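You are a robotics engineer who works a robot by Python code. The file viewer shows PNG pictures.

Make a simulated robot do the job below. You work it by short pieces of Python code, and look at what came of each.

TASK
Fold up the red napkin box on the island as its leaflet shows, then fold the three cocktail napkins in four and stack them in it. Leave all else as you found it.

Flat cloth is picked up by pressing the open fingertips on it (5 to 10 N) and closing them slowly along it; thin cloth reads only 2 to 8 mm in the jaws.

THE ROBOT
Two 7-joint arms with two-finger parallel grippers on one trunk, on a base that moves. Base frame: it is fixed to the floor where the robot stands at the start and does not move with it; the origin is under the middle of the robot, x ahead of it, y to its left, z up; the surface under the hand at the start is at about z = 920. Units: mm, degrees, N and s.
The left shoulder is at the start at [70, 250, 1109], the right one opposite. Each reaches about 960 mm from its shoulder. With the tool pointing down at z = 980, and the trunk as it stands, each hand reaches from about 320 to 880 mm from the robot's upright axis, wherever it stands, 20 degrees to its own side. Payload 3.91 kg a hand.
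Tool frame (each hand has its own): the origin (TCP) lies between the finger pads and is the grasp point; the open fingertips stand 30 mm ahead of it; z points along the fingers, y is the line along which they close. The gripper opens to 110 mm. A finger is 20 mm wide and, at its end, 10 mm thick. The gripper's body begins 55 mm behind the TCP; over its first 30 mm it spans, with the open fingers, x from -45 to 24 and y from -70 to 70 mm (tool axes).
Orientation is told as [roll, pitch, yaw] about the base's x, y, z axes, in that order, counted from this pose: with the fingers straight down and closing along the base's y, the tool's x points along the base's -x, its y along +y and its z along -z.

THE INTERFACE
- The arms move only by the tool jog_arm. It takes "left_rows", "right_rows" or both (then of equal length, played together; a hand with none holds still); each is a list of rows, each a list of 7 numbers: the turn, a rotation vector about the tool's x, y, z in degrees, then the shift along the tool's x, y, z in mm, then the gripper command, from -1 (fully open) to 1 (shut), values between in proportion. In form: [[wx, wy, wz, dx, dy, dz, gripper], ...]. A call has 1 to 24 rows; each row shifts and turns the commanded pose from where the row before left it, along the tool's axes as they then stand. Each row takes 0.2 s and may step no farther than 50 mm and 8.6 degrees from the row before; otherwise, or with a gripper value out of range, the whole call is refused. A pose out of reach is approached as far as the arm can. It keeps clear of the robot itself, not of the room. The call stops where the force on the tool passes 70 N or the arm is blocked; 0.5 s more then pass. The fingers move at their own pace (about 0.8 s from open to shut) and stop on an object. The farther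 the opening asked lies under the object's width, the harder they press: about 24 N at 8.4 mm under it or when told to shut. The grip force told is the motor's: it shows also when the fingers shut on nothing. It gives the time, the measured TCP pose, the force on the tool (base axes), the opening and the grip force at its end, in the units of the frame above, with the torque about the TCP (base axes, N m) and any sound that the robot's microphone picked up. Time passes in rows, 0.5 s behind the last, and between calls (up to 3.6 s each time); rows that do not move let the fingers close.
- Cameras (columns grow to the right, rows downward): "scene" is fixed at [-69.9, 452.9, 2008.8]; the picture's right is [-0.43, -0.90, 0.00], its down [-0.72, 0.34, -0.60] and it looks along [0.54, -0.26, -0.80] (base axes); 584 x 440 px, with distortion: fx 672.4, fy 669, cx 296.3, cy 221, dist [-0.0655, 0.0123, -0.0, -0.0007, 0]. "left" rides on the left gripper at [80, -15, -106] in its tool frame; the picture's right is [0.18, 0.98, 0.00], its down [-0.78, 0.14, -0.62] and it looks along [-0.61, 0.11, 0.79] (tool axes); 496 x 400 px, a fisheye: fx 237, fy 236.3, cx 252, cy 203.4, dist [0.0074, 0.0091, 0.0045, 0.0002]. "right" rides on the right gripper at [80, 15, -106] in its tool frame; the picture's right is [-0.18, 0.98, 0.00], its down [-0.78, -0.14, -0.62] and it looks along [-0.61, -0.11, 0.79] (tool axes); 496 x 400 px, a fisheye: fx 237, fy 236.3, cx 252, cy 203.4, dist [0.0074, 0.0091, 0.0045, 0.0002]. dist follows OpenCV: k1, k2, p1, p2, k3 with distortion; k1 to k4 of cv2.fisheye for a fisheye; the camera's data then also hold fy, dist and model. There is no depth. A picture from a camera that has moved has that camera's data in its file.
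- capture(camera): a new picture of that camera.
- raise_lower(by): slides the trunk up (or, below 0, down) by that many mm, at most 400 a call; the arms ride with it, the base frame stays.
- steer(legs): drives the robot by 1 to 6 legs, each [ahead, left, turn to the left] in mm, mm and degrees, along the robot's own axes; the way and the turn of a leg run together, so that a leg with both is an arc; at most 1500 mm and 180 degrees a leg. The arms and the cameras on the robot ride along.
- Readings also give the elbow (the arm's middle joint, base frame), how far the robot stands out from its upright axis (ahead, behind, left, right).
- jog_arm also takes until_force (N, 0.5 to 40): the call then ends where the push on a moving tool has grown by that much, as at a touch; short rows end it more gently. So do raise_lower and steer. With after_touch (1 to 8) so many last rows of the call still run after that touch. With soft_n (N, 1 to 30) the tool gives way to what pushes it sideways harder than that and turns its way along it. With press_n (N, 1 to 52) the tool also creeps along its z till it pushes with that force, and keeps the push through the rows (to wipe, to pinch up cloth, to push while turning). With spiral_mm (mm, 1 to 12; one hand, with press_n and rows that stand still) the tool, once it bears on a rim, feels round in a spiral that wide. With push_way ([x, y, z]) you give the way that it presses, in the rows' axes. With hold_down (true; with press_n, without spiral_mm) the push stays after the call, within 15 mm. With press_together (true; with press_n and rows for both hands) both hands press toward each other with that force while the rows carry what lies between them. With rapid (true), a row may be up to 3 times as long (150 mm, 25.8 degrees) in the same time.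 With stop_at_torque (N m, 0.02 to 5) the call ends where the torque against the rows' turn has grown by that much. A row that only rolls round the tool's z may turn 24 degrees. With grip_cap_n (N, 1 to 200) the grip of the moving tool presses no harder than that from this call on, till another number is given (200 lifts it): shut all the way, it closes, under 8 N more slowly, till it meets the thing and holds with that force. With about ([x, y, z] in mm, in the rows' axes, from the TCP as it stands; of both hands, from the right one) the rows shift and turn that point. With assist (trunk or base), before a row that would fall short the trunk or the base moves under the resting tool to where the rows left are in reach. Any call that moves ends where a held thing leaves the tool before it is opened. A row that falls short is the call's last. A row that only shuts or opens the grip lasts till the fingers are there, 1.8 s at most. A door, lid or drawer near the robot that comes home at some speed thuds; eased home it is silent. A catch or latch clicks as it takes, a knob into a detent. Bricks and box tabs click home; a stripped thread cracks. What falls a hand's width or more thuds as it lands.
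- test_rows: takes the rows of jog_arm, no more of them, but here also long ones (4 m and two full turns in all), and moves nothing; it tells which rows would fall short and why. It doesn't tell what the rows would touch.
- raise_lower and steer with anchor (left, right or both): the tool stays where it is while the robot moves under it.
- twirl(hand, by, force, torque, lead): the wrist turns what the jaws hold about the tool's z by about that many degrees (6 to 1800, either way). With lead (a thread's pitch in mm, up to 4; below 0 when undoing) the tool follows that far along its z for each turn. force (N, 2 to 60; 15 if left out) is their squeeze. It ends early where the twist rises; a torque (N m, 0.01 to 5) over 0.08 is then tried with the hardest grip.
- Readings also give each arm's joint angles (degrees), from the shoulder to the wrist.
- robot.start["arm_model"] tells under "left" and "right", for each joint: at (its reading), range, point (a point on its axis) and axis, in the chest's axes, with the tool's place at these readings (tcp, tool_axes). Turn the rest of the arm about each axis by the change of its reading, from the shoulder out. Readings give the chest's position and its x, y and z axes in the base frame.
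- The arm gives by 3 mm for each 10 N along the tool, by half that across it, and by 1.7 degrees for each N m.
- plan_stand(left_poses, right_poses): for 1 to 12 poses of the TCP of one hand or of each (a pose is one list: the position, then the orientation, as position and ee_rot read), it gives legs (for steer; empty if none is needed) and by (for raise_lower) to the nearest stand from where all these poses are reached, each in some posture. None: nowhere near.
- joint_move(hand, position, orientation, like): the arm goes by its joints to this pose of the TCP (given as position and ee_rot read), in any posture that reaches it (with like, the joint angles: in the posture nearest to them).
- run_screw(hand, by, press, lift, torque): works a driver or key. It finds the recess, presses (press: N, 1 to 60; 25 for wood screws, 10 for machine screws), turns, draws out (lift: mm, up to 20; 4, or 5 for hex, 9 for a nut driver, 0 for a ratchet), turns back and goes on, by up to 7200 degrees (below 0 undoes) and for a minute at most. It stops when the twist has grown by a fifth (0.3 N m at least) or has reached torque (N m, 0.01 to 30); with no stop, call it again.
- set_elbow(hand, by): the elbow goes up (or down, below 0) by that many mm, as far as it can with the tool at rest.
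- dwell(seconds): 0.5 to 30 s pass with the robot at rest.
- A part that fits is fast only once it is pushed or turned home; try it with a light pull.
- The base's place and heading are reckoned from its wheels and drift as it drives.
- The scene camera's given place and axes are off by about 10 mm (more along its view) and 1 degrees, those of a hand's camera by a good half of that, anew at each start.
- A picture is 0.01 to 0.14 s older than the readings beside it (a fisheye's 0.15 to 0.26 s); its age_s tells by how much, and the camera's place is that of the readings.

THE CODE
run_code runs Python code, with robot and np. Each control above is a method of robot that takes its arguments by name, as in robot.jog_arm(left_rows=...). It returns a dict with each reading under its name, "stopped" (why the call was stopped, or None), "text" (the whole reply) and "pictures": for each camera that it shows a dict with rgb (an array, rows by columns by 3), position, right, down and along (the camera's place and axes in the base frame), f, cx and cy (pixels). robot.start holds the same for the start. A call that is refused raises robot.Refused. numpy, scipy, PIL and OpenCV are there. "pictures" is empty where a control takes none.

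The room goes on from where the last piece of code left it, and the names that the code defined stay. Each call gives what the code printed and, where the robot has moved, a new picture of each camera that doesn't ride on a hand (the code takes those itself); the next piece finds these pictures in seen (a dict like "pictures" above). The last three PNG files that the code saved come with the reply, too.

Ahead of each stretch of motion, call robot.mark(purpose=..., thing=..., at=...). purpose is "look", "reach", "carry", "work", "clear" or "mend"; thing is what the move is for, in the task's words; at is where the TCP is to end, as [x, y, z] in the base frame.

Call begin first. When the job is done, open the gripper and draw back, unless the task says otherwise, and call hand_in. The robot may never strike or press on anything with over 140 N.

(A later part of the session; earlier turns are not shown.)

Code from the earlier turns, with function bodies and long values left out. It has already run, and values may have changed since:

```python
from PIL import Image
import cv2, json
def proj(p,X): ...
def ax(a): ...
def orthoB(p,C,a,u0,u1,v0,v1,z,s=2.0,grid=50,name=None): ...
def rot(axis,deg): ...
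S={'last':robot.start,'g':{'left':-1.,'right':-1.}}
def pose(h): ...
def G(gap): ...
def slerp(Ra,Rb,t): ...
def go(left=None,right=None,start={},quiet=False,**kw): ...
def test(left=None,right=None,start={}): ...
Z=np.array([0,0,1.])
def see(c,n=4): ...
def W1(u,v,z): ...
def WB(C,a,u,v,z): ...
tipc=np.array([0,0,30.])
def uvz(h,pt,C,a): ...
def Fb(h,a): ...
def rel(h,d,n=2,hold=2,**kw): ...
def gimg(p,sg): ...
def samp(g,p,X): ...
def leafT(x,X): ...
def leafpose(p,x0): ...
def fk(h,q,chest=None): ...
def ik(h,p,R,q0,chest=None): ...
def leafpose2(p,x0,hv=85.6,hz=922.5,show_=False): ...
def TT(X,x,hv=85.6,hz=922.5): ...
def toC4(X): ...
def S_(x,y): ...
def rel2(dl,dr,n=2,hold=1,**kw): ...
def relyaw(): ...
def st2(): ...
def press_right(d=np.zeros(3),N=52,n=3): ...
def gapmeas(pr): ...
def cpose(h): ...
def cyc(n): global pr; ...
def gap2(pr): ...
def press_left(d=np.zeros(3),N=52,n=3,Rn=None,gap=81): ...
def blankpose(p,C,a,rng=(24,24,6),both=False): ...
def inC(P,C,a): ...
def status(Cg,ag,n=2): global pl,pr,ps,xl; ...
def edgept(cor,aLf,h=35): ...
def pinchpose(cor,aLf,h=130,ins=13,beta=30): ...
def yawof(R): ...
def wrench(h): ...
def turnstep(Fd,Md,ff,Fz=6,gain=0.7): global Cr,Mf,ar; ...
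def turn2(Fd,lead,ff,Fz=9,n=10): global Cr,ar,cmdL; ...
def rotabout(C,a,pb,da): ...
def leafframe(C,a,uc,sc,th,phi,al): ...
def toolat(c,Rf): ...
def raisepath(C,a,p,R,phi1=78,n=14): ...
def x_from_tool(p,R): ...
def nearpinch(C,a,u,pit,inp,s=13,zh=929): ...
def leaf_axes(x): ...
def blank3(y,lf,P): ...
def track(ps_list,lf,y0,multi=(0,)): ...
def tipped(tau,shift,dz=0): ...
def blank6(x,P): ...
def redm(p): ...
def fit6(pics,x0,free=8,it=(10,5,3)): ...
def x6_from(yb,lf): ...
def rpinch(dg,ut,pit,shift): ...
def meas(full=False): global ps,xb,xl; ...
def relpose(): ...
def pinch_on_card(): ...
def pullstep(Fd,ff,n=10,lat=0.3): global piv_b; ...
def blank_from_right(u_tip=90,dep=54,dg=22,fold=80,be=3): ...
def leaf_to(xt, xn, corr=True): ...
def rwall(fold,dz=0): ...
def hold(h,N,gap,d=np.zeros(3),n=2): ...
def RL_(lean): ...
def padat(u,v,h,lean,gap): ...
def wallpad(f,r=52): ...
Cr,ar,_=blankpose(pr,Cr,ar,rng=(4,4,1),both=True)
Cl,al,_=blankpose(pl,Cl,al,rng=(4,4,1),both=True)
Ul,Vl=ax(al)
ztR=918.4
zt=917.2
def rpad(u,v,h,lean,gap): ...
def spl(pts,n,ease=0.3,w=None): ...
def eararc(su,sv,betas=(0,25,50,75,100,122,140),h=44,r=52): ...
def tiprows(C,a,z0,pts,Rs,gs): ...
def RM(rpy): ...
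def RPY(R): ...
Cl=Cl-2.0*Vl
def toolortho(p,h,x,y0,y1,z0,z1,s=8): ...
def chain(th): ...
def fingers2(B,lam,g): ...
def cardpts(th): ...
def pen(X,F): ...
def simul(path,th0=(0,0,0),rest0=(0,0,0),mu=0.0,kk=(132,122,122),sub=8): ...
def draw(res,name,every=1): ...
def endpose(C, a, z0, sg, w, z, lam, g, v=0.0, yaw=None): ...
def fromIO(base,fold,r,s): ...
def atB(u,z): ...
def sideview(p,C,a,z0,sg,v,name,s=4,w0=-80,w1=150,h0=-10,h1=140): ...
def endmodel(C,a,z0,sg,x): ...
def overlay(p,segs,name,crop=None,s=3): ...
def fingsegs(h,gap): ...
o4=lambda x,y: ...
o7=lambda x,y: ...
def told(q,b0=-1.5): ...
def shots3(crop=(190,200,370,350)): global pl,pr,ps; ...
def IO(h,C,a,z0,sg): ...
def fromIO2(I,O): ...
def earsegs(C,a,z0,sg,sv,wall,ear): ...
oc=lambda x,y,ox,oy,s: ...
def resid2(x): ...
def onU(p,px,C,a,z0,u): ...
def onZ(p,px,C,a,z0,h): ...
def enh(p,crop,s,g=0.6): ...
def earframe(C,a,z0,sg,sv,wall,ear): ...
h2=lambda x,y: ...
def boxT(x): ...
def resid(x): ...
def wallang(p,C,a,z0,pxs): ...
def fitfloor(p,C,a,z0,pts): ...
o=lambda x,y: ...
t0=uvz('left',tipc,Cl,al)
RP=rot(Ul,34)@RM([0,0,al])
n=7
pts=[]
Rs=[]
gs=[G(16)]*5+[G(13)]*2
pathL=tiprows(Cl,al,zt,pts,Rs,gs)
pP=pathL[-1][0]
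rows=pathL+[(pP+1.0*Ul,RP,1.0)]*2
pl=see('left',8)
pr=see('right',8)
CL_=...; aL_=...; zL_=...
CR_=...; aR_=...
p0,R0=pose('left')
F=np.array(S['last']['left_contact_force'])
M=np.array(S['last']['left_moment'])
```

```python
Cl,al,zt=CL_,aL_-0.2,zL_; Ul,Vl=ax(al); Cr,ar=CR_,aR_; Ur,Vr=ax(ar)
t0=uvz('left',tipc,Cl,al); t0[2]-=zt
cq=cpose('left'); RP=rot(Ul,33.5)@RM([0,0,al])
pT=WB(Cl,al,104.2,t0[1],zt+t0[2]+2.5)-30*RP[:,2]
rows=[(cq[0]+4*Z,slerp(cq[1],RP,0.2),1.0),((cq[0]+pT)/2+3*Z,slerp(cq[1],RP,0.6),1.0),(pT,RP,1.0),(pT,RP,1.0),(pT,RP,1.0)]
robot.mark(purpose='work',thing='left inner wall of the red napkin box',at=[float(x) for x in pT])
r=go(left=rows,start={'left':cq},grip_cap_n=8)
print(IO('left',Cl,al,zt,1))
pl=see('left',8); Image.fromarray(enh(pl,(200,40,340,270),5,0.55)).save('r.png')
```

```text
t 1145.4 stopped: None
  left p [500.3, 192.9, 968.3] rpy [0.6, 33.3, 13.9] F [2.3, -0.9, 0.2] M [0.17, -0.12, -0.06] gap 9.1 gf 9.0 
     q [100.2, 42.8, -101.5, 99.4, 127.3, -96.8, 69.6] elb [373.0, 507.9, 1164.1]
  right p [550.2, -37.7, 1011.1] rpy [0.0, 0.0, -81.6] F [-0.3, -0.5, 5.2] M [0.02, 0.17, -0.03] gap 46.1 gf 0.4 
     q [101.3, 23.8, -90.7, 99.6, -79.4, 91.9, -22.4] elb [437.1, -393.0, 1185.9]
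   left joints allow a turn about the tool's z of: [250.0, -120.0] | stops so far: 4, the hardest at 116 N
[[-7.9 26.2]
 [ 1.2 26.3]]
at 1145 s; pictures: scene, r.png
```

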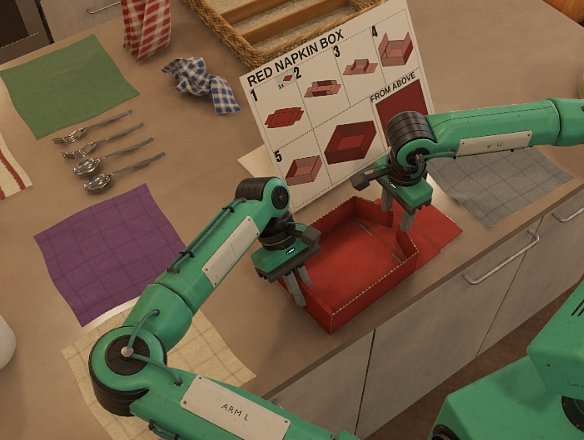

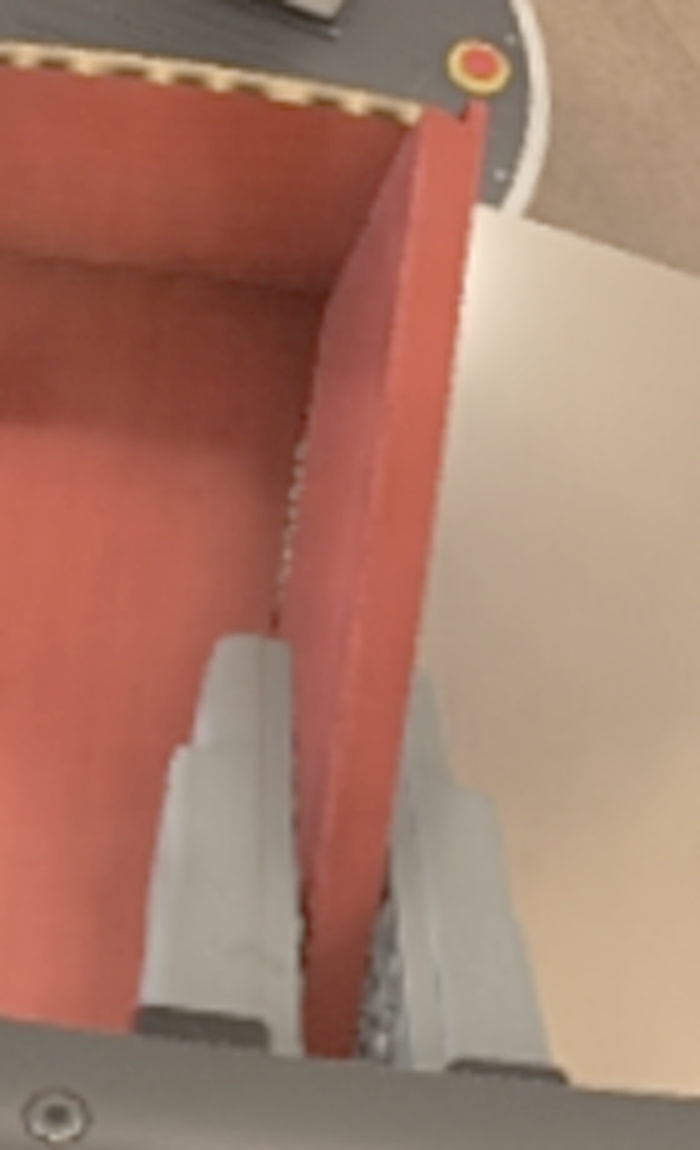

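```python
p0,R0=pose('left')
rows=[(p0,R0,1.0)]*9
robot.mark(purpose='work',thing='left inner wall of the red napkin box',at=[float(x) for x in p0-8*Z])
r=go(left=rows,press_n=32,push_way=[float(x) for x in R0.T@(-Z)])
print(IO('left',Cl,al,zt,1))
for nm,q in (('tip',(0,0,30)),('rail',(-24,0,-55)),('prot',(-45,0,-55))): print(nm,uvz('left',np.array(q),Cl,al)-[0,0,zt])
pl=see('left',8); Image.fromarray(enh(pl,(200,40,340,270),5,0.55)).save('r.png')
```

```text
t 1147.4 stopped: None
  left p [500.7, 192.9, 961.2] rpy [0.3, 31.1, 13.6] F [-1.9, 5.6, 30.9] M [0.41, -1.24, -0.06] gap 9.3 gf 9.8 
     q [99.6, 43.0, -101.4, 100.0, 125.0, -95.5, 69.4] elb [372.0, 509.0, 1161.0]
  right p [549.7, -37.8, 1011.3] rpy [0.2, 0.0, -81.6] F [2.8, -0.2, 4.0] M [0.01, 0.12, -0.03] gap 45.4 gf 0.1 
     q [101.2, 23.7, -90.8, 99.3, -79.5, 91.8, -22.6] elb [437.2, -392.0, 1186.1]
   left joints allow a turn about the tool's z of: [250.0, -120.0] | stops so far: 4, the hardest at 116 N
[[-8.2 18.5]
 [ 1.1 18.6]]
tip [103.86 -13.35  18.54]
rail [103.02  51.1   78.93]
prot [102.91  69.08  68.08]
at 1147 s; pictures: scene, r.png
```

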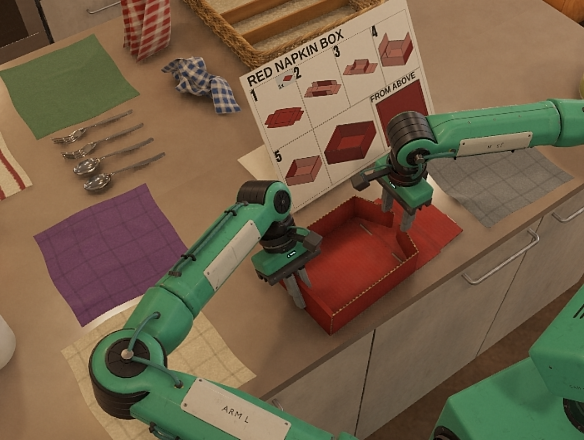

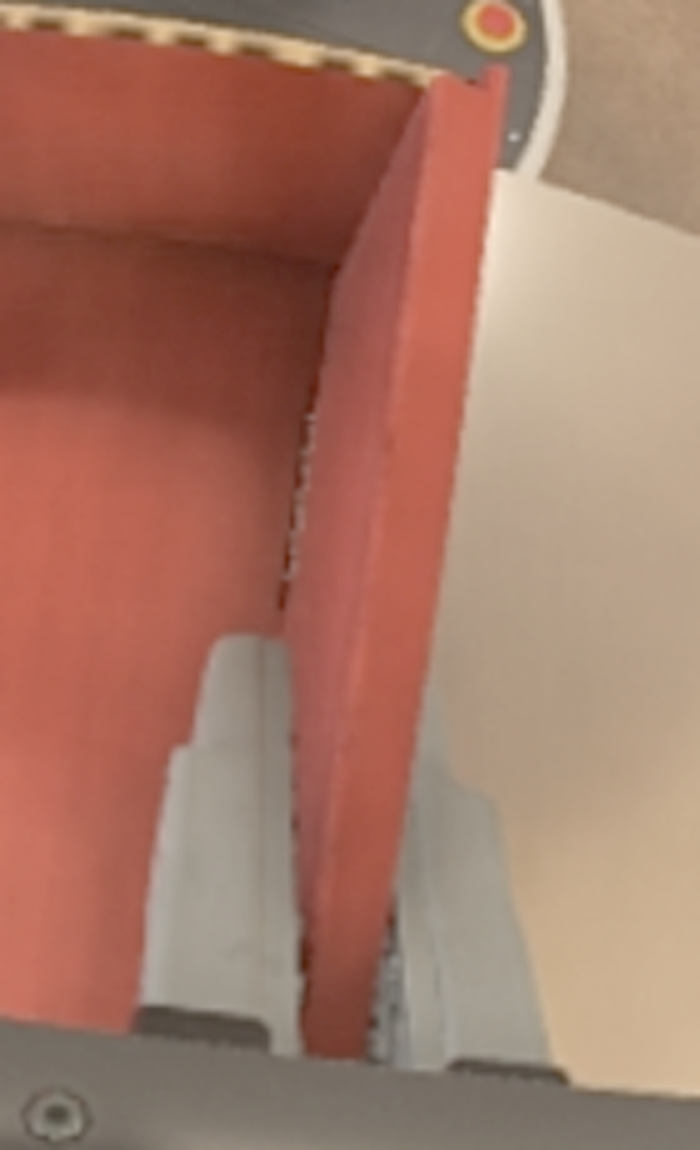

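```python
p0,R0=pose('left')
rows=[(p0,R0,1.0)]*8
robot.mark(purpose='work',thing='left inner wall of the red napkin box',at=[float(x) for x in p0])
r=go(left=rows,press_n=40,push_way=[float(x) for x in R0.T@(-Z)],grip_cap_n=200)
print(IO('left',Cl,al,zt,1))
for nm,q in (('tip',(0,0,30)),('rail',(-24,0,-55)),('prot',(-45,0,-55))): print(nm,uvz('left',np.array(q),Cl,al)-[0,0,zt])
pl=see('left',12); Image.fromarray(enh(pl,(200,40,340,270),5,0.55)).save('r.png')
ps=see('scene',12); Image.fromarray(enh(ps,(250,230,370,345),9,0.65)).save('s.png')
```

```text
t 1149.3 stopped: None
  left p [500.9, 192.9, 960.7] rpy [0.2, 30.8, 13.6] F [-4.7, 6.2, 38.4] M [0.47, -1.34, -0.17] gap 8.8 gf 24.0 
     q [99.5, 43.0, -101.3, 99.9, 124.7, -95.4, 69.3] elb [372.0, 509.1, 1160.0]
  right p [549.2, -38.2, 1011.3] rpy [0.3, 0.0, -81.7] F [3.1, -0.5, 4.4] M [-0.01, 0.1, -0.01] gap 45.4 gf 0.0 
     q [101.2, 23.7, -90.9, 99.3, -79.6, 91.8, -22.7] elb [437.2, -392.0, 1186.1]
   left joints allow a turn about the tool's z of: [250.0, -120.0] | stops so far: 4, the hardest at 116 N
[[-8.  17.9]
 [ 0.8 18. ]]
tip [103.76 -13.02  17.96]
rail [103.07  51.11  78.68]
prot [102.96  69.15  67.93]
at 1149 s; pictures: scene, r.png, s.png
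```

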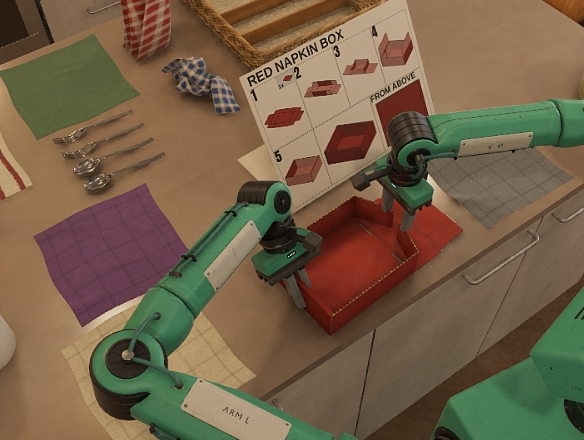

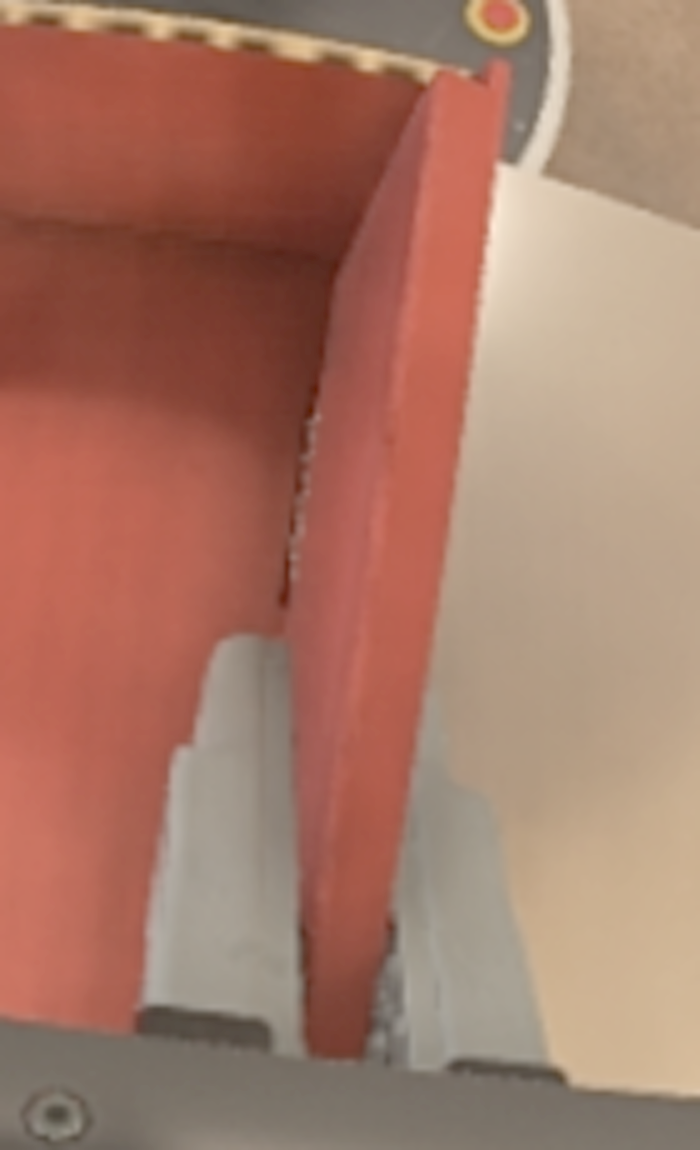

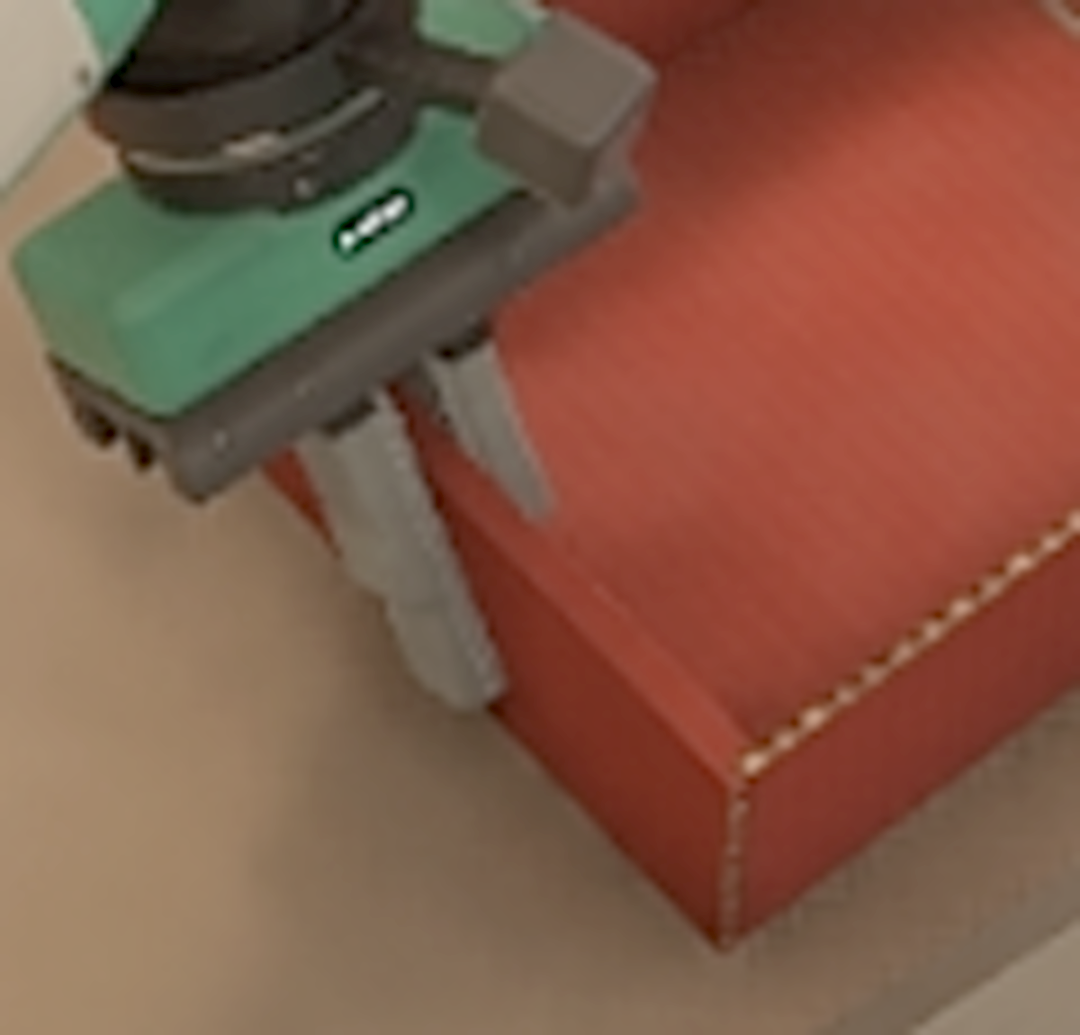

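```python
def sidev(p,C,a,z0,v,u0,u1,h0,h1,s,g=5):
    U_,V_=ax(a); us=u0+np.arange(int((u1-u0)*s))/s; hs=h1-np.arange(int((h1-h0)*s))/s
    W_,H_=np.meshgrid(us,hs); X=np.array([C[0],C[1],z0])+W_[...,None]*U_+v*V_+H_[...,None]*Z
    uv=proj(p,X).astype(np.float32); im=np.ascontiguousarray(cv2.remap(p['rgb'],uv[...,0],uv[...,1],cv2.INTER_LANCZOS4)); im=np.clip((im/255.)**0.55*255,0,255).astype(np.uint8); ov=im.copy()
    for w in range(int(np.ceil(u0/g)*g),int(u1)+1,g): c=int((w-u0)*s); cv2.line(ov,(c,0),(c,im.shape[0]),(0,255,255),1)
    for h in range(int(np.ceil(h0/g)*g),int(h1)+1,g): r_=int((h1-h)*s); cv2.line(ov,(0,r_),(im.shape[1],r_),(0,255,255),1)
    im=cv2.addWeighted(ov,0.2,im,0.8,0)
    for w in range(int(np.ceil(u0/g)*g),int(u1)+1,g): cv2.putText(im,str(w),(int((w-u0)*s)+2,12),0,0.4,(255,255,0),1)
    for h in range(int(np.ceil(h0/g)*g),int(h1)+1,g): cv2.putText(im,str(h),(2,int((h1-h)*s)-2),0,0.4,(255,255,0),1)
    return im
pl=see('left',24)
print(inC(pl['position'],Cl,al),pl['position'][2]-zt)
Image.fromarray(sidev(pl,Cl,al,zt,-82.5,75,120,-12,82,12)).save('a.png')
Image.fromarray(orthoB(pl,Cl,al,88,112,-90,-15,zt+3,s=14,grid=5)).save('b.png')
im=np.array(Image.open('b.png')); Image.fromarray(np.clip((im/255.)**0.5*290,0,255).astype(np.uint8)).save('b.png')
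pr=see('right',16); Image.fromarray(enh(pr,(200,225,300,260),11,0.8)).save('c.png')
```

```text
[ 82.86 -16.05] 183.01983809436626
at 1149 s; pictures: a.png, b.png, c.png
```

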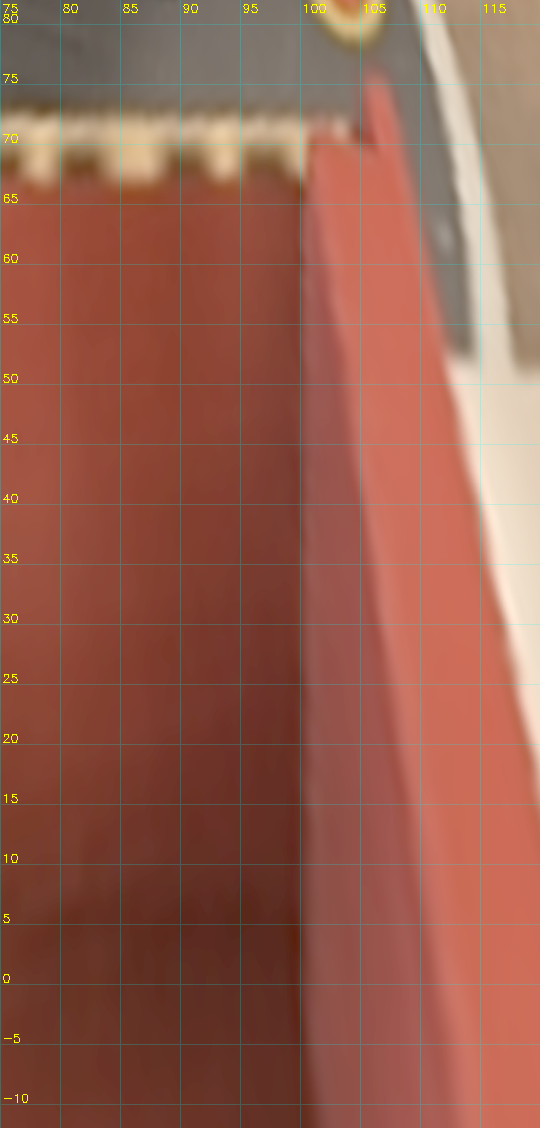

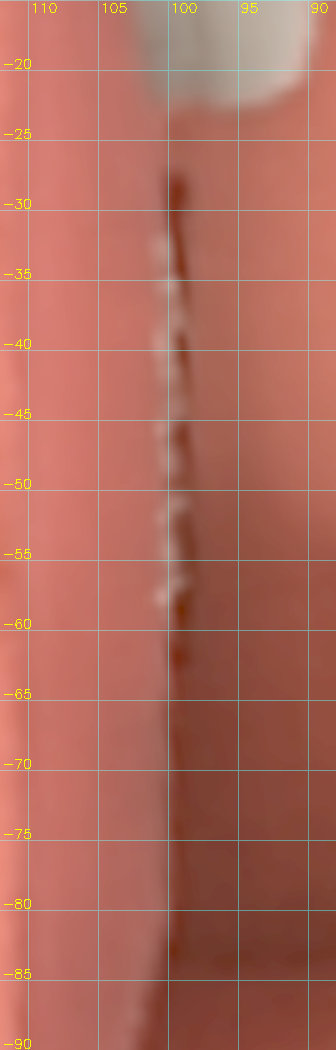

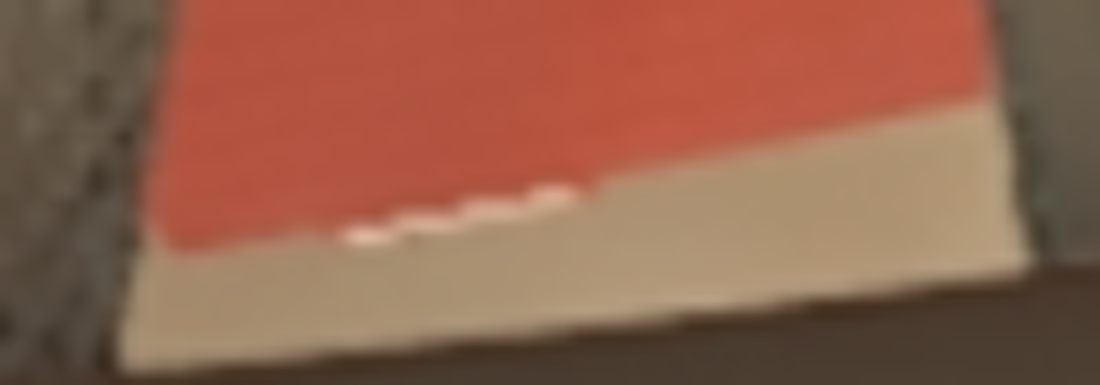

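```python
p0,R0=pose('left')
rows=[(p0,R0,G(12.5))]*7
robot.mark(purpose='work',thing='left inner wall of the red napkin box',at=[float(x) for x in p0])
r=go(left=rows,press_n=32,push_way=[float(x) for x in R0.T@(-Z)])
print(IO('left',Cl,al,zt,1))
for nm,q in (('tip',(0,0,30)),('rail',(-24,0,-55)),('prot',(-45,0,-55))): print(nm,uvz('left',np.array(q),Cl,al)-[0,0,zt])
def endlook():
    global pl
    pl=see('left',16); Image.fromarray(enh(pl,(200,40,340,270),5,0.55)).save('r.png')
    Image.fromarray(sidev(pl,Cl,al,zt,-82.5,75,120,-12,82,12)).save('a.png')
    im=orthoB(pl,Cl,al,88,112,-90,-15,zt+3,s=14,grid=5); Image.fromarray(np.clip((im/255.)**0.5*290,0,255).astype(np.uint8)).save('b.png')
endlook()
```

```text
t 1150.9 stopped: None
  left p [501.8, 192.2, 957.4] rpy [-0.2, 29.5, 13.9] F [-0.6, 3.0, 31.7] M [0.53, -2.05, 0.13] gap 12.8 gf 0.0 
     q [99.5, 43.4, -101.3, 100.7, 123.7, -94.1, 69.9] elb [371.1, 510.9, 1160.1]
  right p [549.2, -38.2, 1011.4] rpy [0.2, 0.1, -81.6] F [1.7, -0.1, 4.0] M [0.0, 0.12, -0.02] gap 45.8 gf 0.1 
     q [101.2, 23.7, -90.8, 99.3, -79.5, 91.8, -22.6] elb [437.2, -392.0, 1186.1]
   left joints allow a turn about the tool's z of: [250.0, -120.0] | stops so far: 4, the hardest at 116 N
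[[-11.2  14.3]
 [  1.6  14.3]]
tip [102.58 -11.73  14.32]
rail [102.81  51.02  76.48]
prot [102.8   69.29  66.14]
at 1151 s; pictures: scene, r.png, a.png, b.png
```

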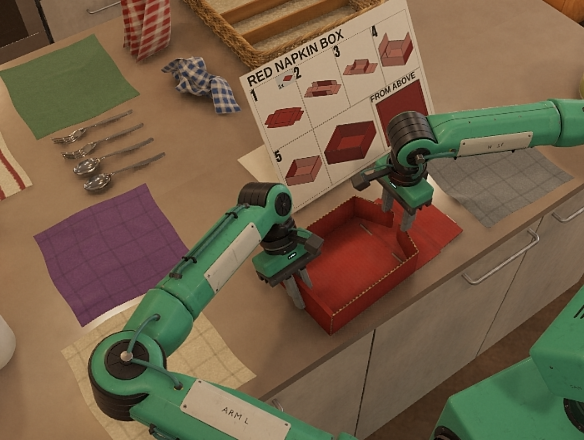

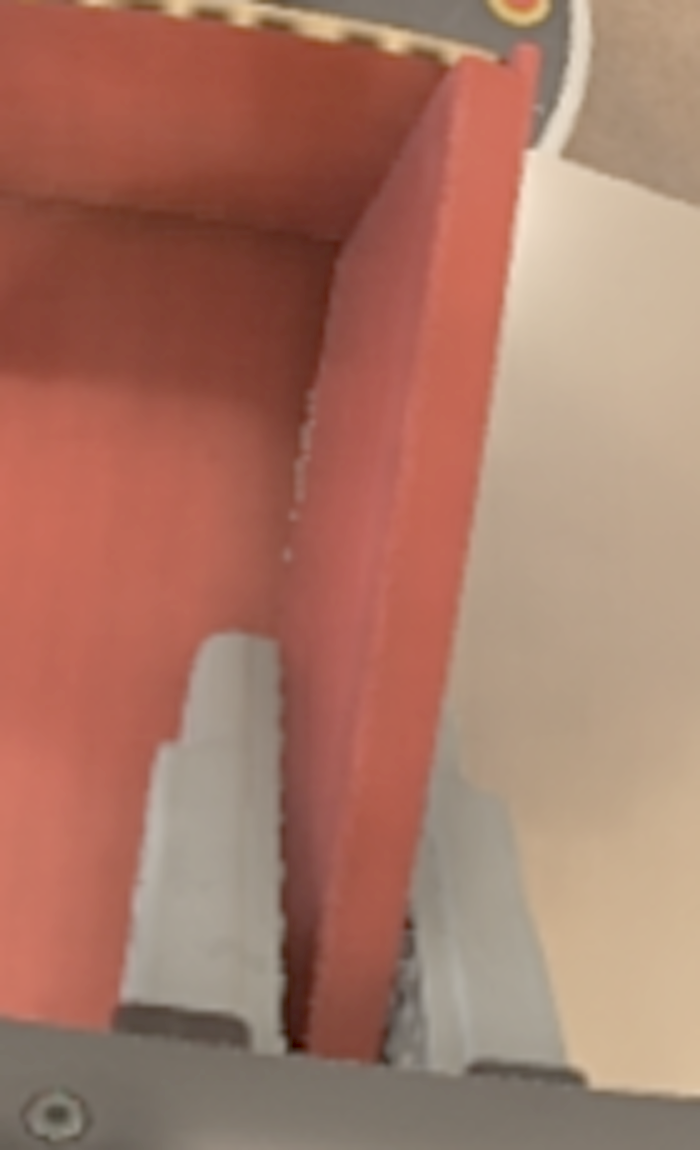

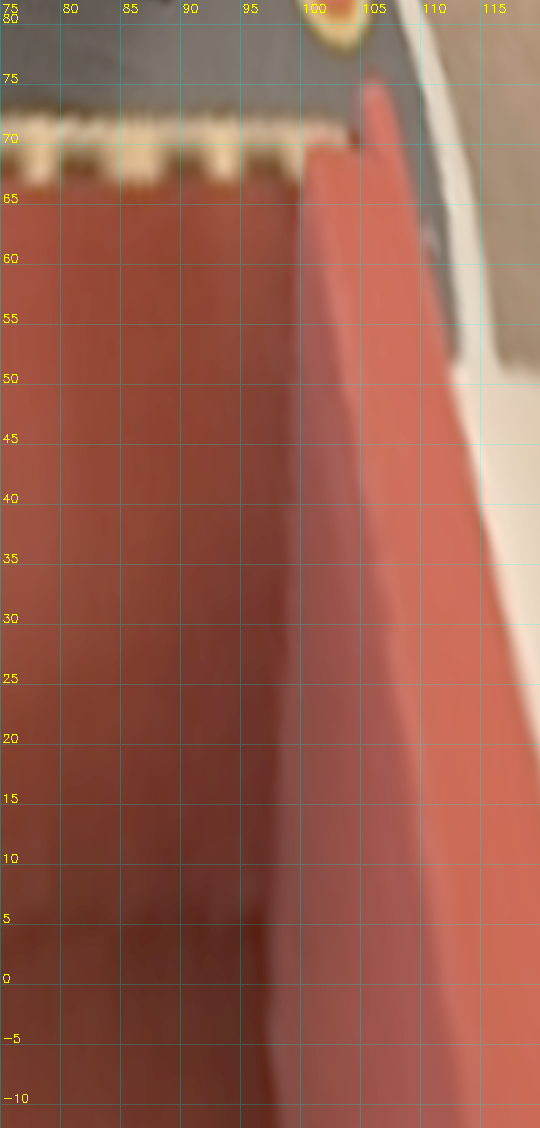

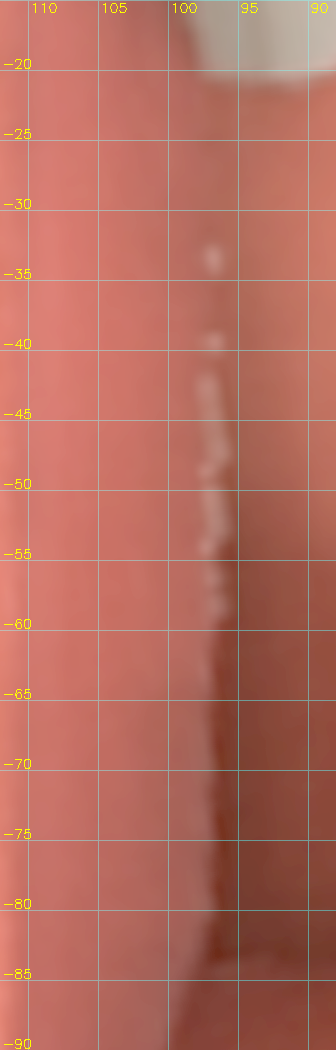

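```python
cq=cpose('right'); tq=cq[0]+30*cq[1][:,2]; t0=np.r_[inC(tq,Cr,ar),tq[2]-ztR]; print(t0)
RH_=RM([0,0,ar]); n=15
pts=spl([t0,(-122,0,80),(-92,-4,92),(-60,-8,60),(-55,-10,8)],n,ease=0.4,w=[1.6,1.3,1,0.8,0.9])
Rs=[slerp(cq[1],RH_,np.clip((i-1)/12,0,1)) for i in range(n)]
pathR=tiprows(Cr,ar,ztR,pts,Rs,[G(45.5)]*n); print(np.round(pts))
test(right=pathR,start={'right':cq})
```

```text
[-124.95   -2.39   60.8 ]
[[-125.   -2.   65.]
 [-125.   -1.   71.]
 [-123.   -0.   77.]
 [-119.   -0.   84.]
 [-111.   -1.   89.]
 [-101.   -3.   92.]
 [ -89.   -4.   91.]
 [ -77.   -6.   85.]
 [ -68.   -7.   75.]
 [ -61.   -8.   63.]
 [ -57.   -9.   49.]
 [ -55.   -9.   37.]
 [ -55.   -9.   25.]
 [ -55.  -10.   16.]
 [ -55.  -10.    8.]]
every row is in reach
at 1151 s; pictures: scene
```

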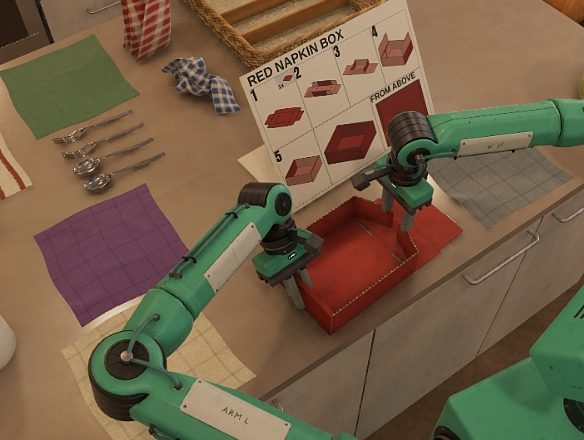

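```python
robot.mark(purpose='reach',thing='floor of the red napkin box',at=[float(x) for x in pathR[-1][0]])
r=go(right=pathR,start={'right':cq})
pr=see('right',24)
Image.fromarray(cv2.resize(pr['rgb'],None,fx=2,fy=2,interpolation=cv2.INTER_CUBIC)).save('r.png')
Image.fromarray(np.clip(enh(pr,(400,60,496,260),6,0.6).astype(float)*1.3,0,255).astype(np.uint8)).save('a.png')
```

```text
t 1154.5 stopped: None
  left p [501.9, 192.1, 957.4] rpy [-0.2, 29.5, 13.9] F [-0.3, 2.1, 31.8] M [0.54, -2.05, 0.1] gap 12.8 gf 0.1 
     q [99.5, 43.4, -101.3, 100.7, 123.6, -94.2, 69.9] elb [371.1, 509.9, 1159.9]
  right p [526.0, 29.0, 958.0] rpy [0.0, 0.3, 13.6] F [0.4, -0.3, 0.2] M [0.05, 0.06, -0.03] gap 46.1 gf 0.0 
     q [93.4, 15.3, -88.8, 98.2, -86.2, 91.7, -110.5] elb [460.0, -336.0, 1137.1]
   right joints allow a turn about the tool's z of: [280.0, -60.0] | stops so far: 4, the hardest at 116 N
at 1155 s; pictures: scene, r.png, a.png
```

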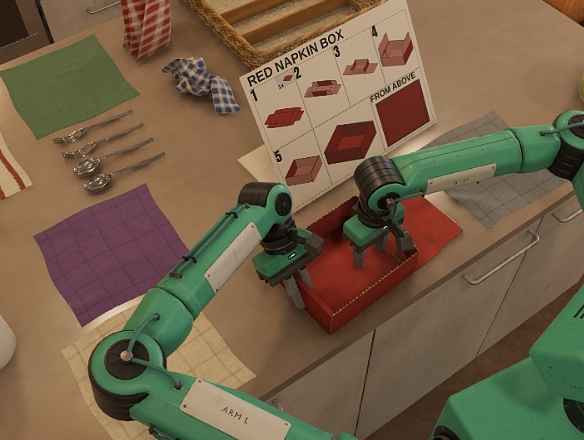

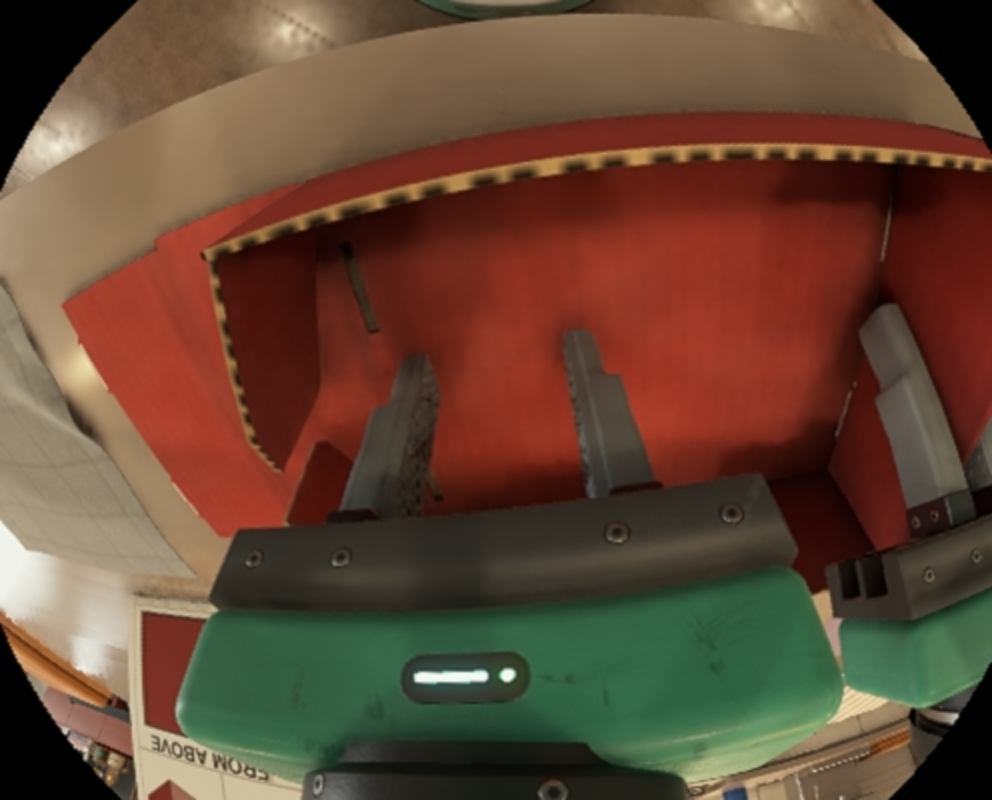

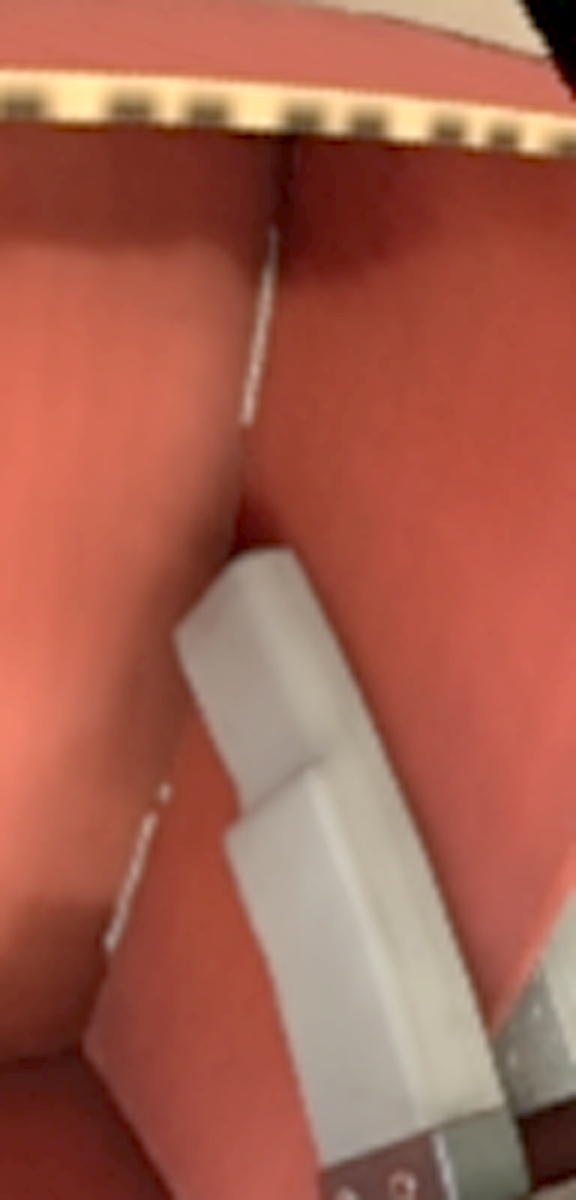

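```python
Image.fromarray(enh(pr,(405,75,460,245),7,0.5)).save('b.png')
p0,R0=pose('left')
rows=[(p0+d*Ul,R0,1.0) for d in (0.5,1,1.2,1.2,1.2,1.2)]
robot.mark(purpose='work',thing='left inner wall of the red napkin box',at=[float(x) for x in p0])
r=go(left=rows)
print(IO('left',Cl,al,zt,1))
pr=see('right',24)
Image.fromarray(np.hstack([np.array(Image.open('b.png')),enh(pr,(405,75,460,245),7,0.5)])).save('c.png')
pl=see('left',16)
im=orthoB(pl,Cl,al,88,112,-90,-15,zt+3,s=14,grid=5); Image.fromarray(np.clip((im/255.)**0.5*290,0,255).astype(np.uint8)).save('b.png')
```

```text
t 1156.1 stopped: None
  left p [501.8, 192.7, 957.4] rpy [0.1, 29.4, 13.8] F [0.2, -0.2, 29.7] M [0.74, -2.17, -0.02] gap 9.0 gf 23.5 
     q [99.6, 43.3, -101.4, 100.8, 123.5, -94.4, 69.8] elb [371.1, 509.9, 1159.9]
  right p [525.4, 28.6, 958.1] rpy [0.0, 0.3, 13.6] F [0.5, -0.2, 0.2] M [0.05, 0.08, -0.03] gap 46.1 gf 0.0 
     q [93.4, 15.3, -88.8, 98.3, -86.2, 91.7, -110.4] elb [460.0, -336.0, 1137.1]
   left joints allow a turn about the tool's z of: [250.0, -120.0] | stops so far: 4, the hardest at 116 N
[[-8.7 14.3]
 [ 0.3 14.3]]
at 1156 s; pictures: scene, c.png, b.png
```

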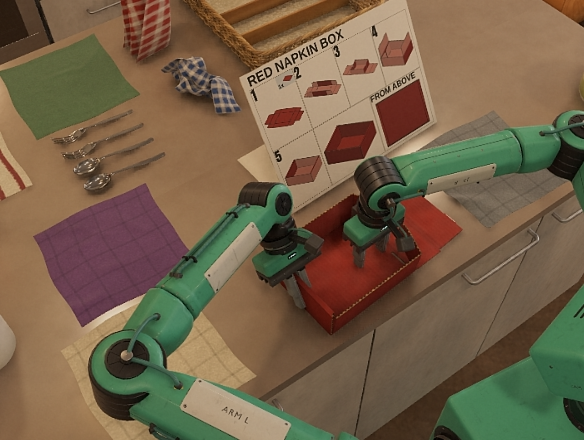

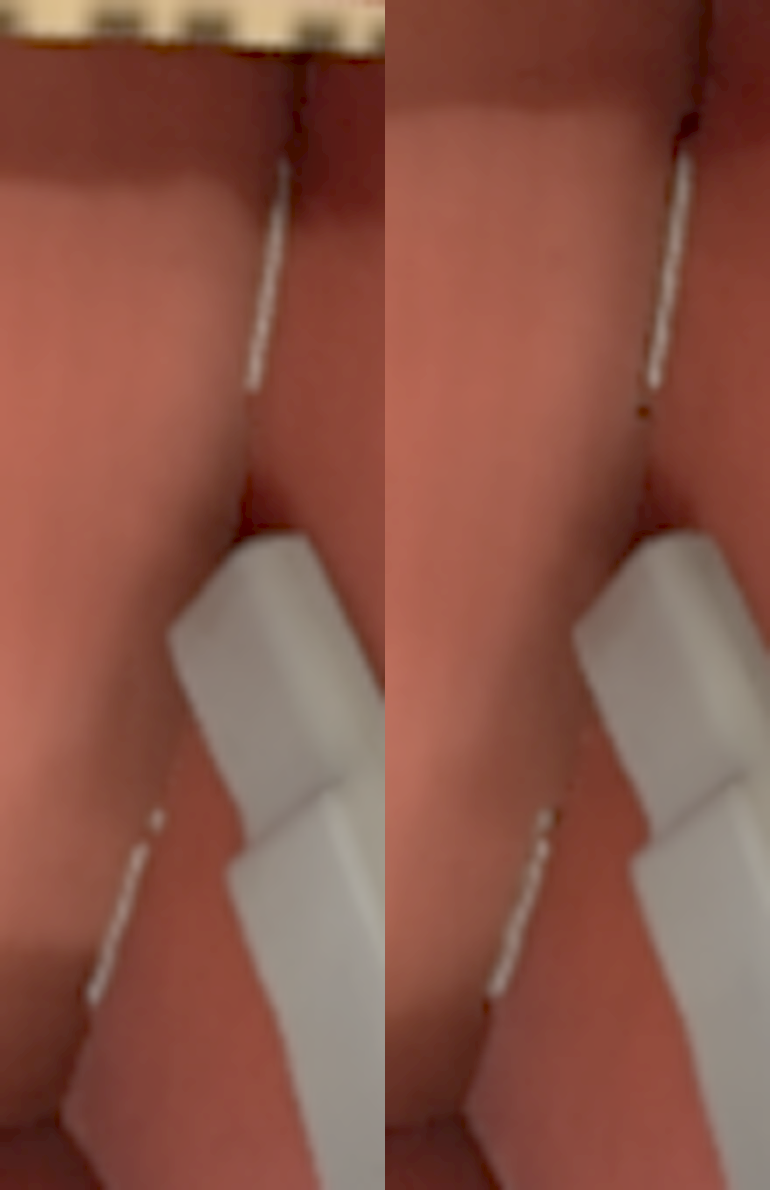

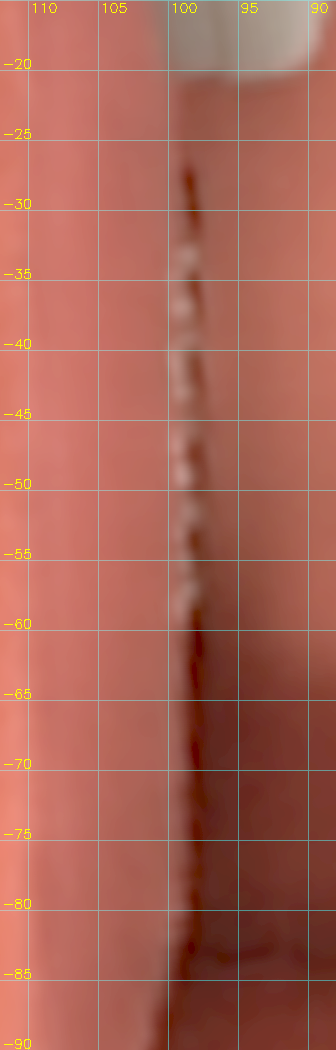

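```python
pl=see('left',24)
Image.fromarray(sidev(pl,Cl,al,zt,-82.5,75,120,-12,82,12)).save('a.png')
pr=see('right',32)
Image.fromarray(cv2.resize(pr['rgb'],None,fx=2,fy=2,interpolation=cv2.INTER_CUBIC)).save('r.png')
def facev(p,C,a,z0,u,v0,v1,h0,h1,s,g=5):
    U_,V_=ax(a); vs=v0+np.arange(int((v1-v0)*s))/s; hs=h1-np.arange(int((h1-h0)*s*2))/s/2
    W_,H_=np.meshgrid(vs,hs); X=np.array([C[0],C[1],z0])+u*U_+W_[...,None]*V_+H_[...,None]*Z
    uv=proj(p,X).astype(np.float32); im=np.ascontiguousarray(cv2.remap(p['rgb'],uv[...,0],uv[...,1],cv2.INTER_LANCZOS4)); im=np.clip((im/255.)**0.5*290,0,255).astype(np.uint8); ov=im.copy()
    for h in range(int(np.ceil(h0/g)*g),int(h1)+1,g): r_=int((h1-h)*s*2); cv2.line(ov,(0,r_),(im.shape[1],r_),(0,255,255),1)
    im=cv2.addWeighted(ov,0.2,im,0.8,0)
    for w in range(int(np.ceil(v0/20)*20),int(v1)+1,20): cv2.putText(im,str(w),(int((w-v0)*s)+2,12),0,0.4,(255,255,0),1)
    for h in range(int(np.ceil(h0/g)*g),int(h1)+1,g): cv2.putText(im,str(h),(2,int((h1-h)*s*2)-2),0,0.4,(255,255,0),1)
    return im
Image.fromarray(facev(pr,Cr,ar,ztR,100,-95,95,-12,22,7)).save('b.png')
```

```text
at 1156 s; pictures: a.png, r.png, b.png
```

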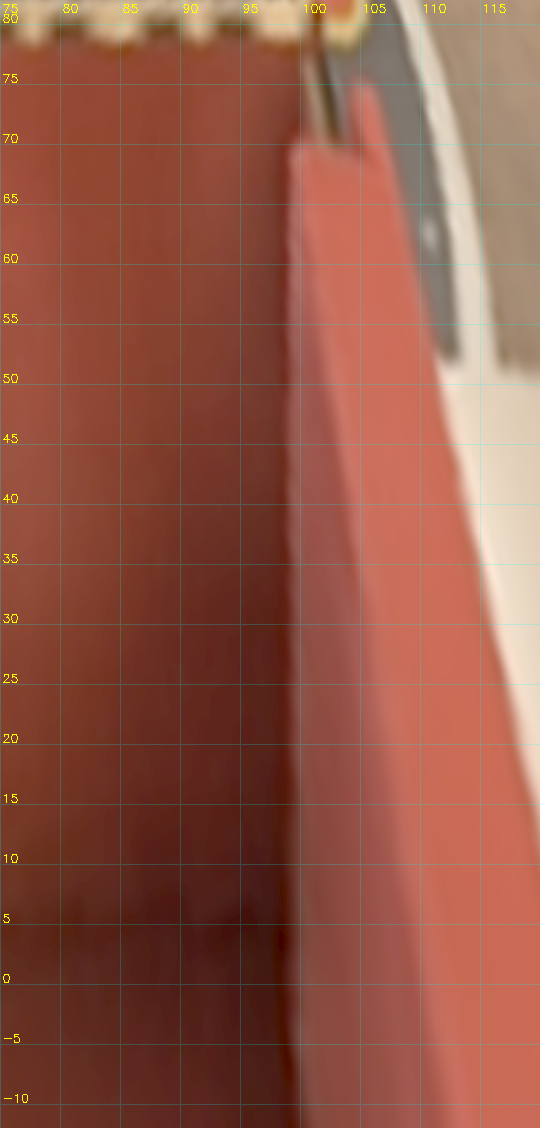

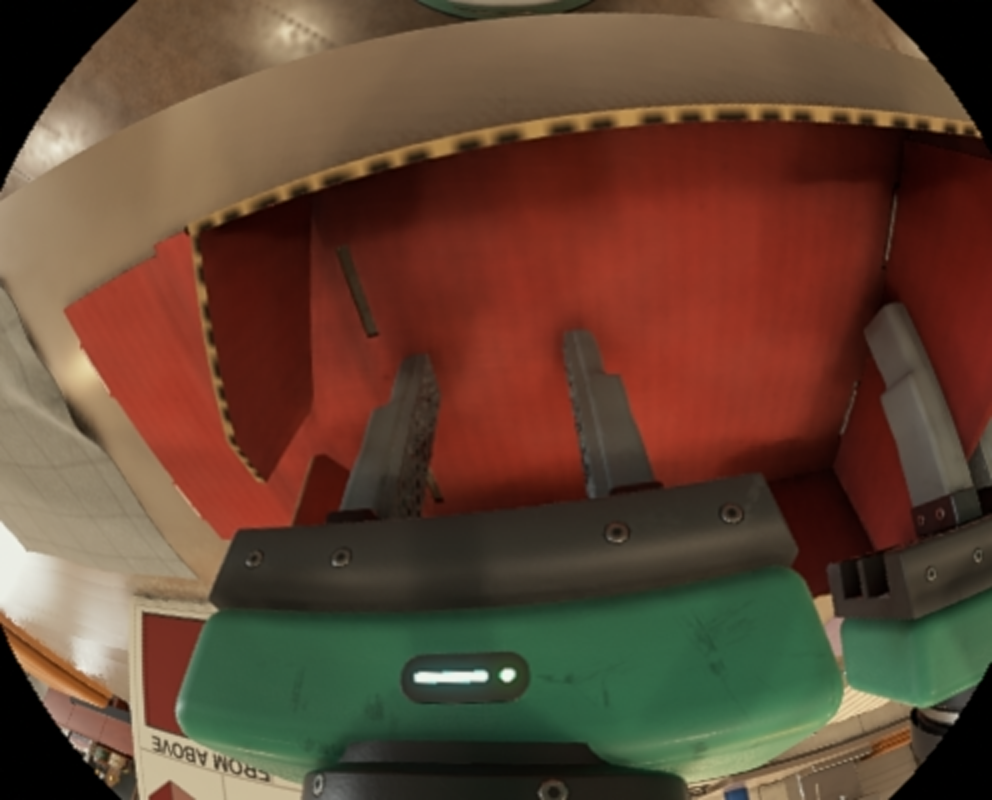

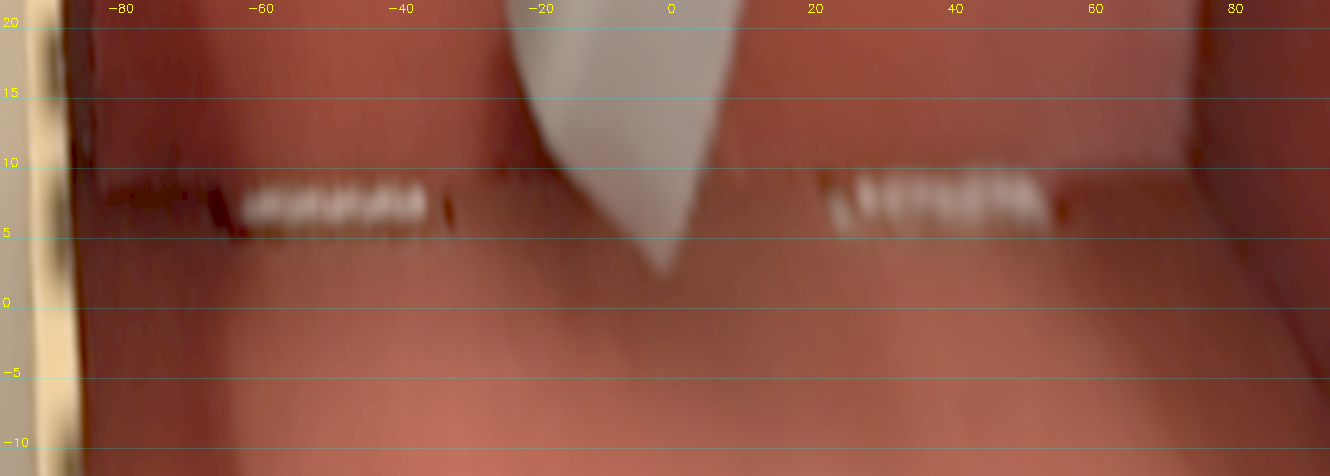

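```python
p0,R0=pose('left'); piv=p0+R0@np.array([-45,-1.5,-55])
rows=[]
for ang,g in ((2.5,15),(5.5,20),(9,26),(12,30.5),(12,30.5)):
    Rr=rot(Vl,ang); rows.append((piv+Rr@(p0-piv),Rr@R0,G(g)))
    q=rows[-1][0]+rows[-1][1]@np.array([0,-g/2,30]); print(np.round(inC(q,Cl,al),1),round(q[2]-zt,1))
robot.mark(purpose='work',thing='left inner wall of the red napkin box',at=[float(x) for x in rows[-1][0]])
r=go(left=rows)
print(IO('left',Cl,al,zt,1))
def tablook():
    global pl,pr
    pl=see('left',16); pr=see('right',24)
    Image.fromarray(sidev(pl,Cl,al,zt,-82.5,75,120,-12,82,12)).save('a.png')
    Image.fromarray(facev(pr,Cr,ar,ztR,100,-95,95,-12,22,7)).save('b.png')
    Image.fromarray(cv2.resize(pr['rgb'],None,fx=2,fy=2,interpolation=cv2.INTER_CUBIC)).save('r.png')
tablook()
```

```text
[ 98.  -11.6] 14.1
[ 98.3 -11.6] 13.7
[ 98.5 -11.6] 13.2
[ 99.1 -11.6] 12.6
[ 99.1 -11.6] 12.6
t 1157.3 stopped: None
  left p [500.4, 197.5, 957.2] rpy [13.1, 29.0, 20.4] F [0.4, 0.4, 28.0] M [0.23, -2.05, 0.22] gap 31.7 gf 1.7 
     q [101.2, 39.3, -104.3, 99.0, 122.6, -100.9, 75.6] elb [386.0, 489.1, 1171.1]
  right p [525.5, 28.8, 958.1] rpy [0.0, 0.3, 13.6] F [0.7, -0.1, 0.1] M [0.02, 0.1, -0.03] gap 46.1 gf 0.1 
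     q [93.4, 15.3, -88.8, 98.4, -86.2, 91.7, -110.4] elb [460.9, -336.1, 1136.9]
   left joints allow a turn about the tool's z of: [250.0, -120.0] | heard: click, click | stops so far: 4, the hardest at 116 N
[[-9.6 11.5]
 [21.4 17.8]]
at 1157 s; pictures: scene, a.png, b.png, r.png
```

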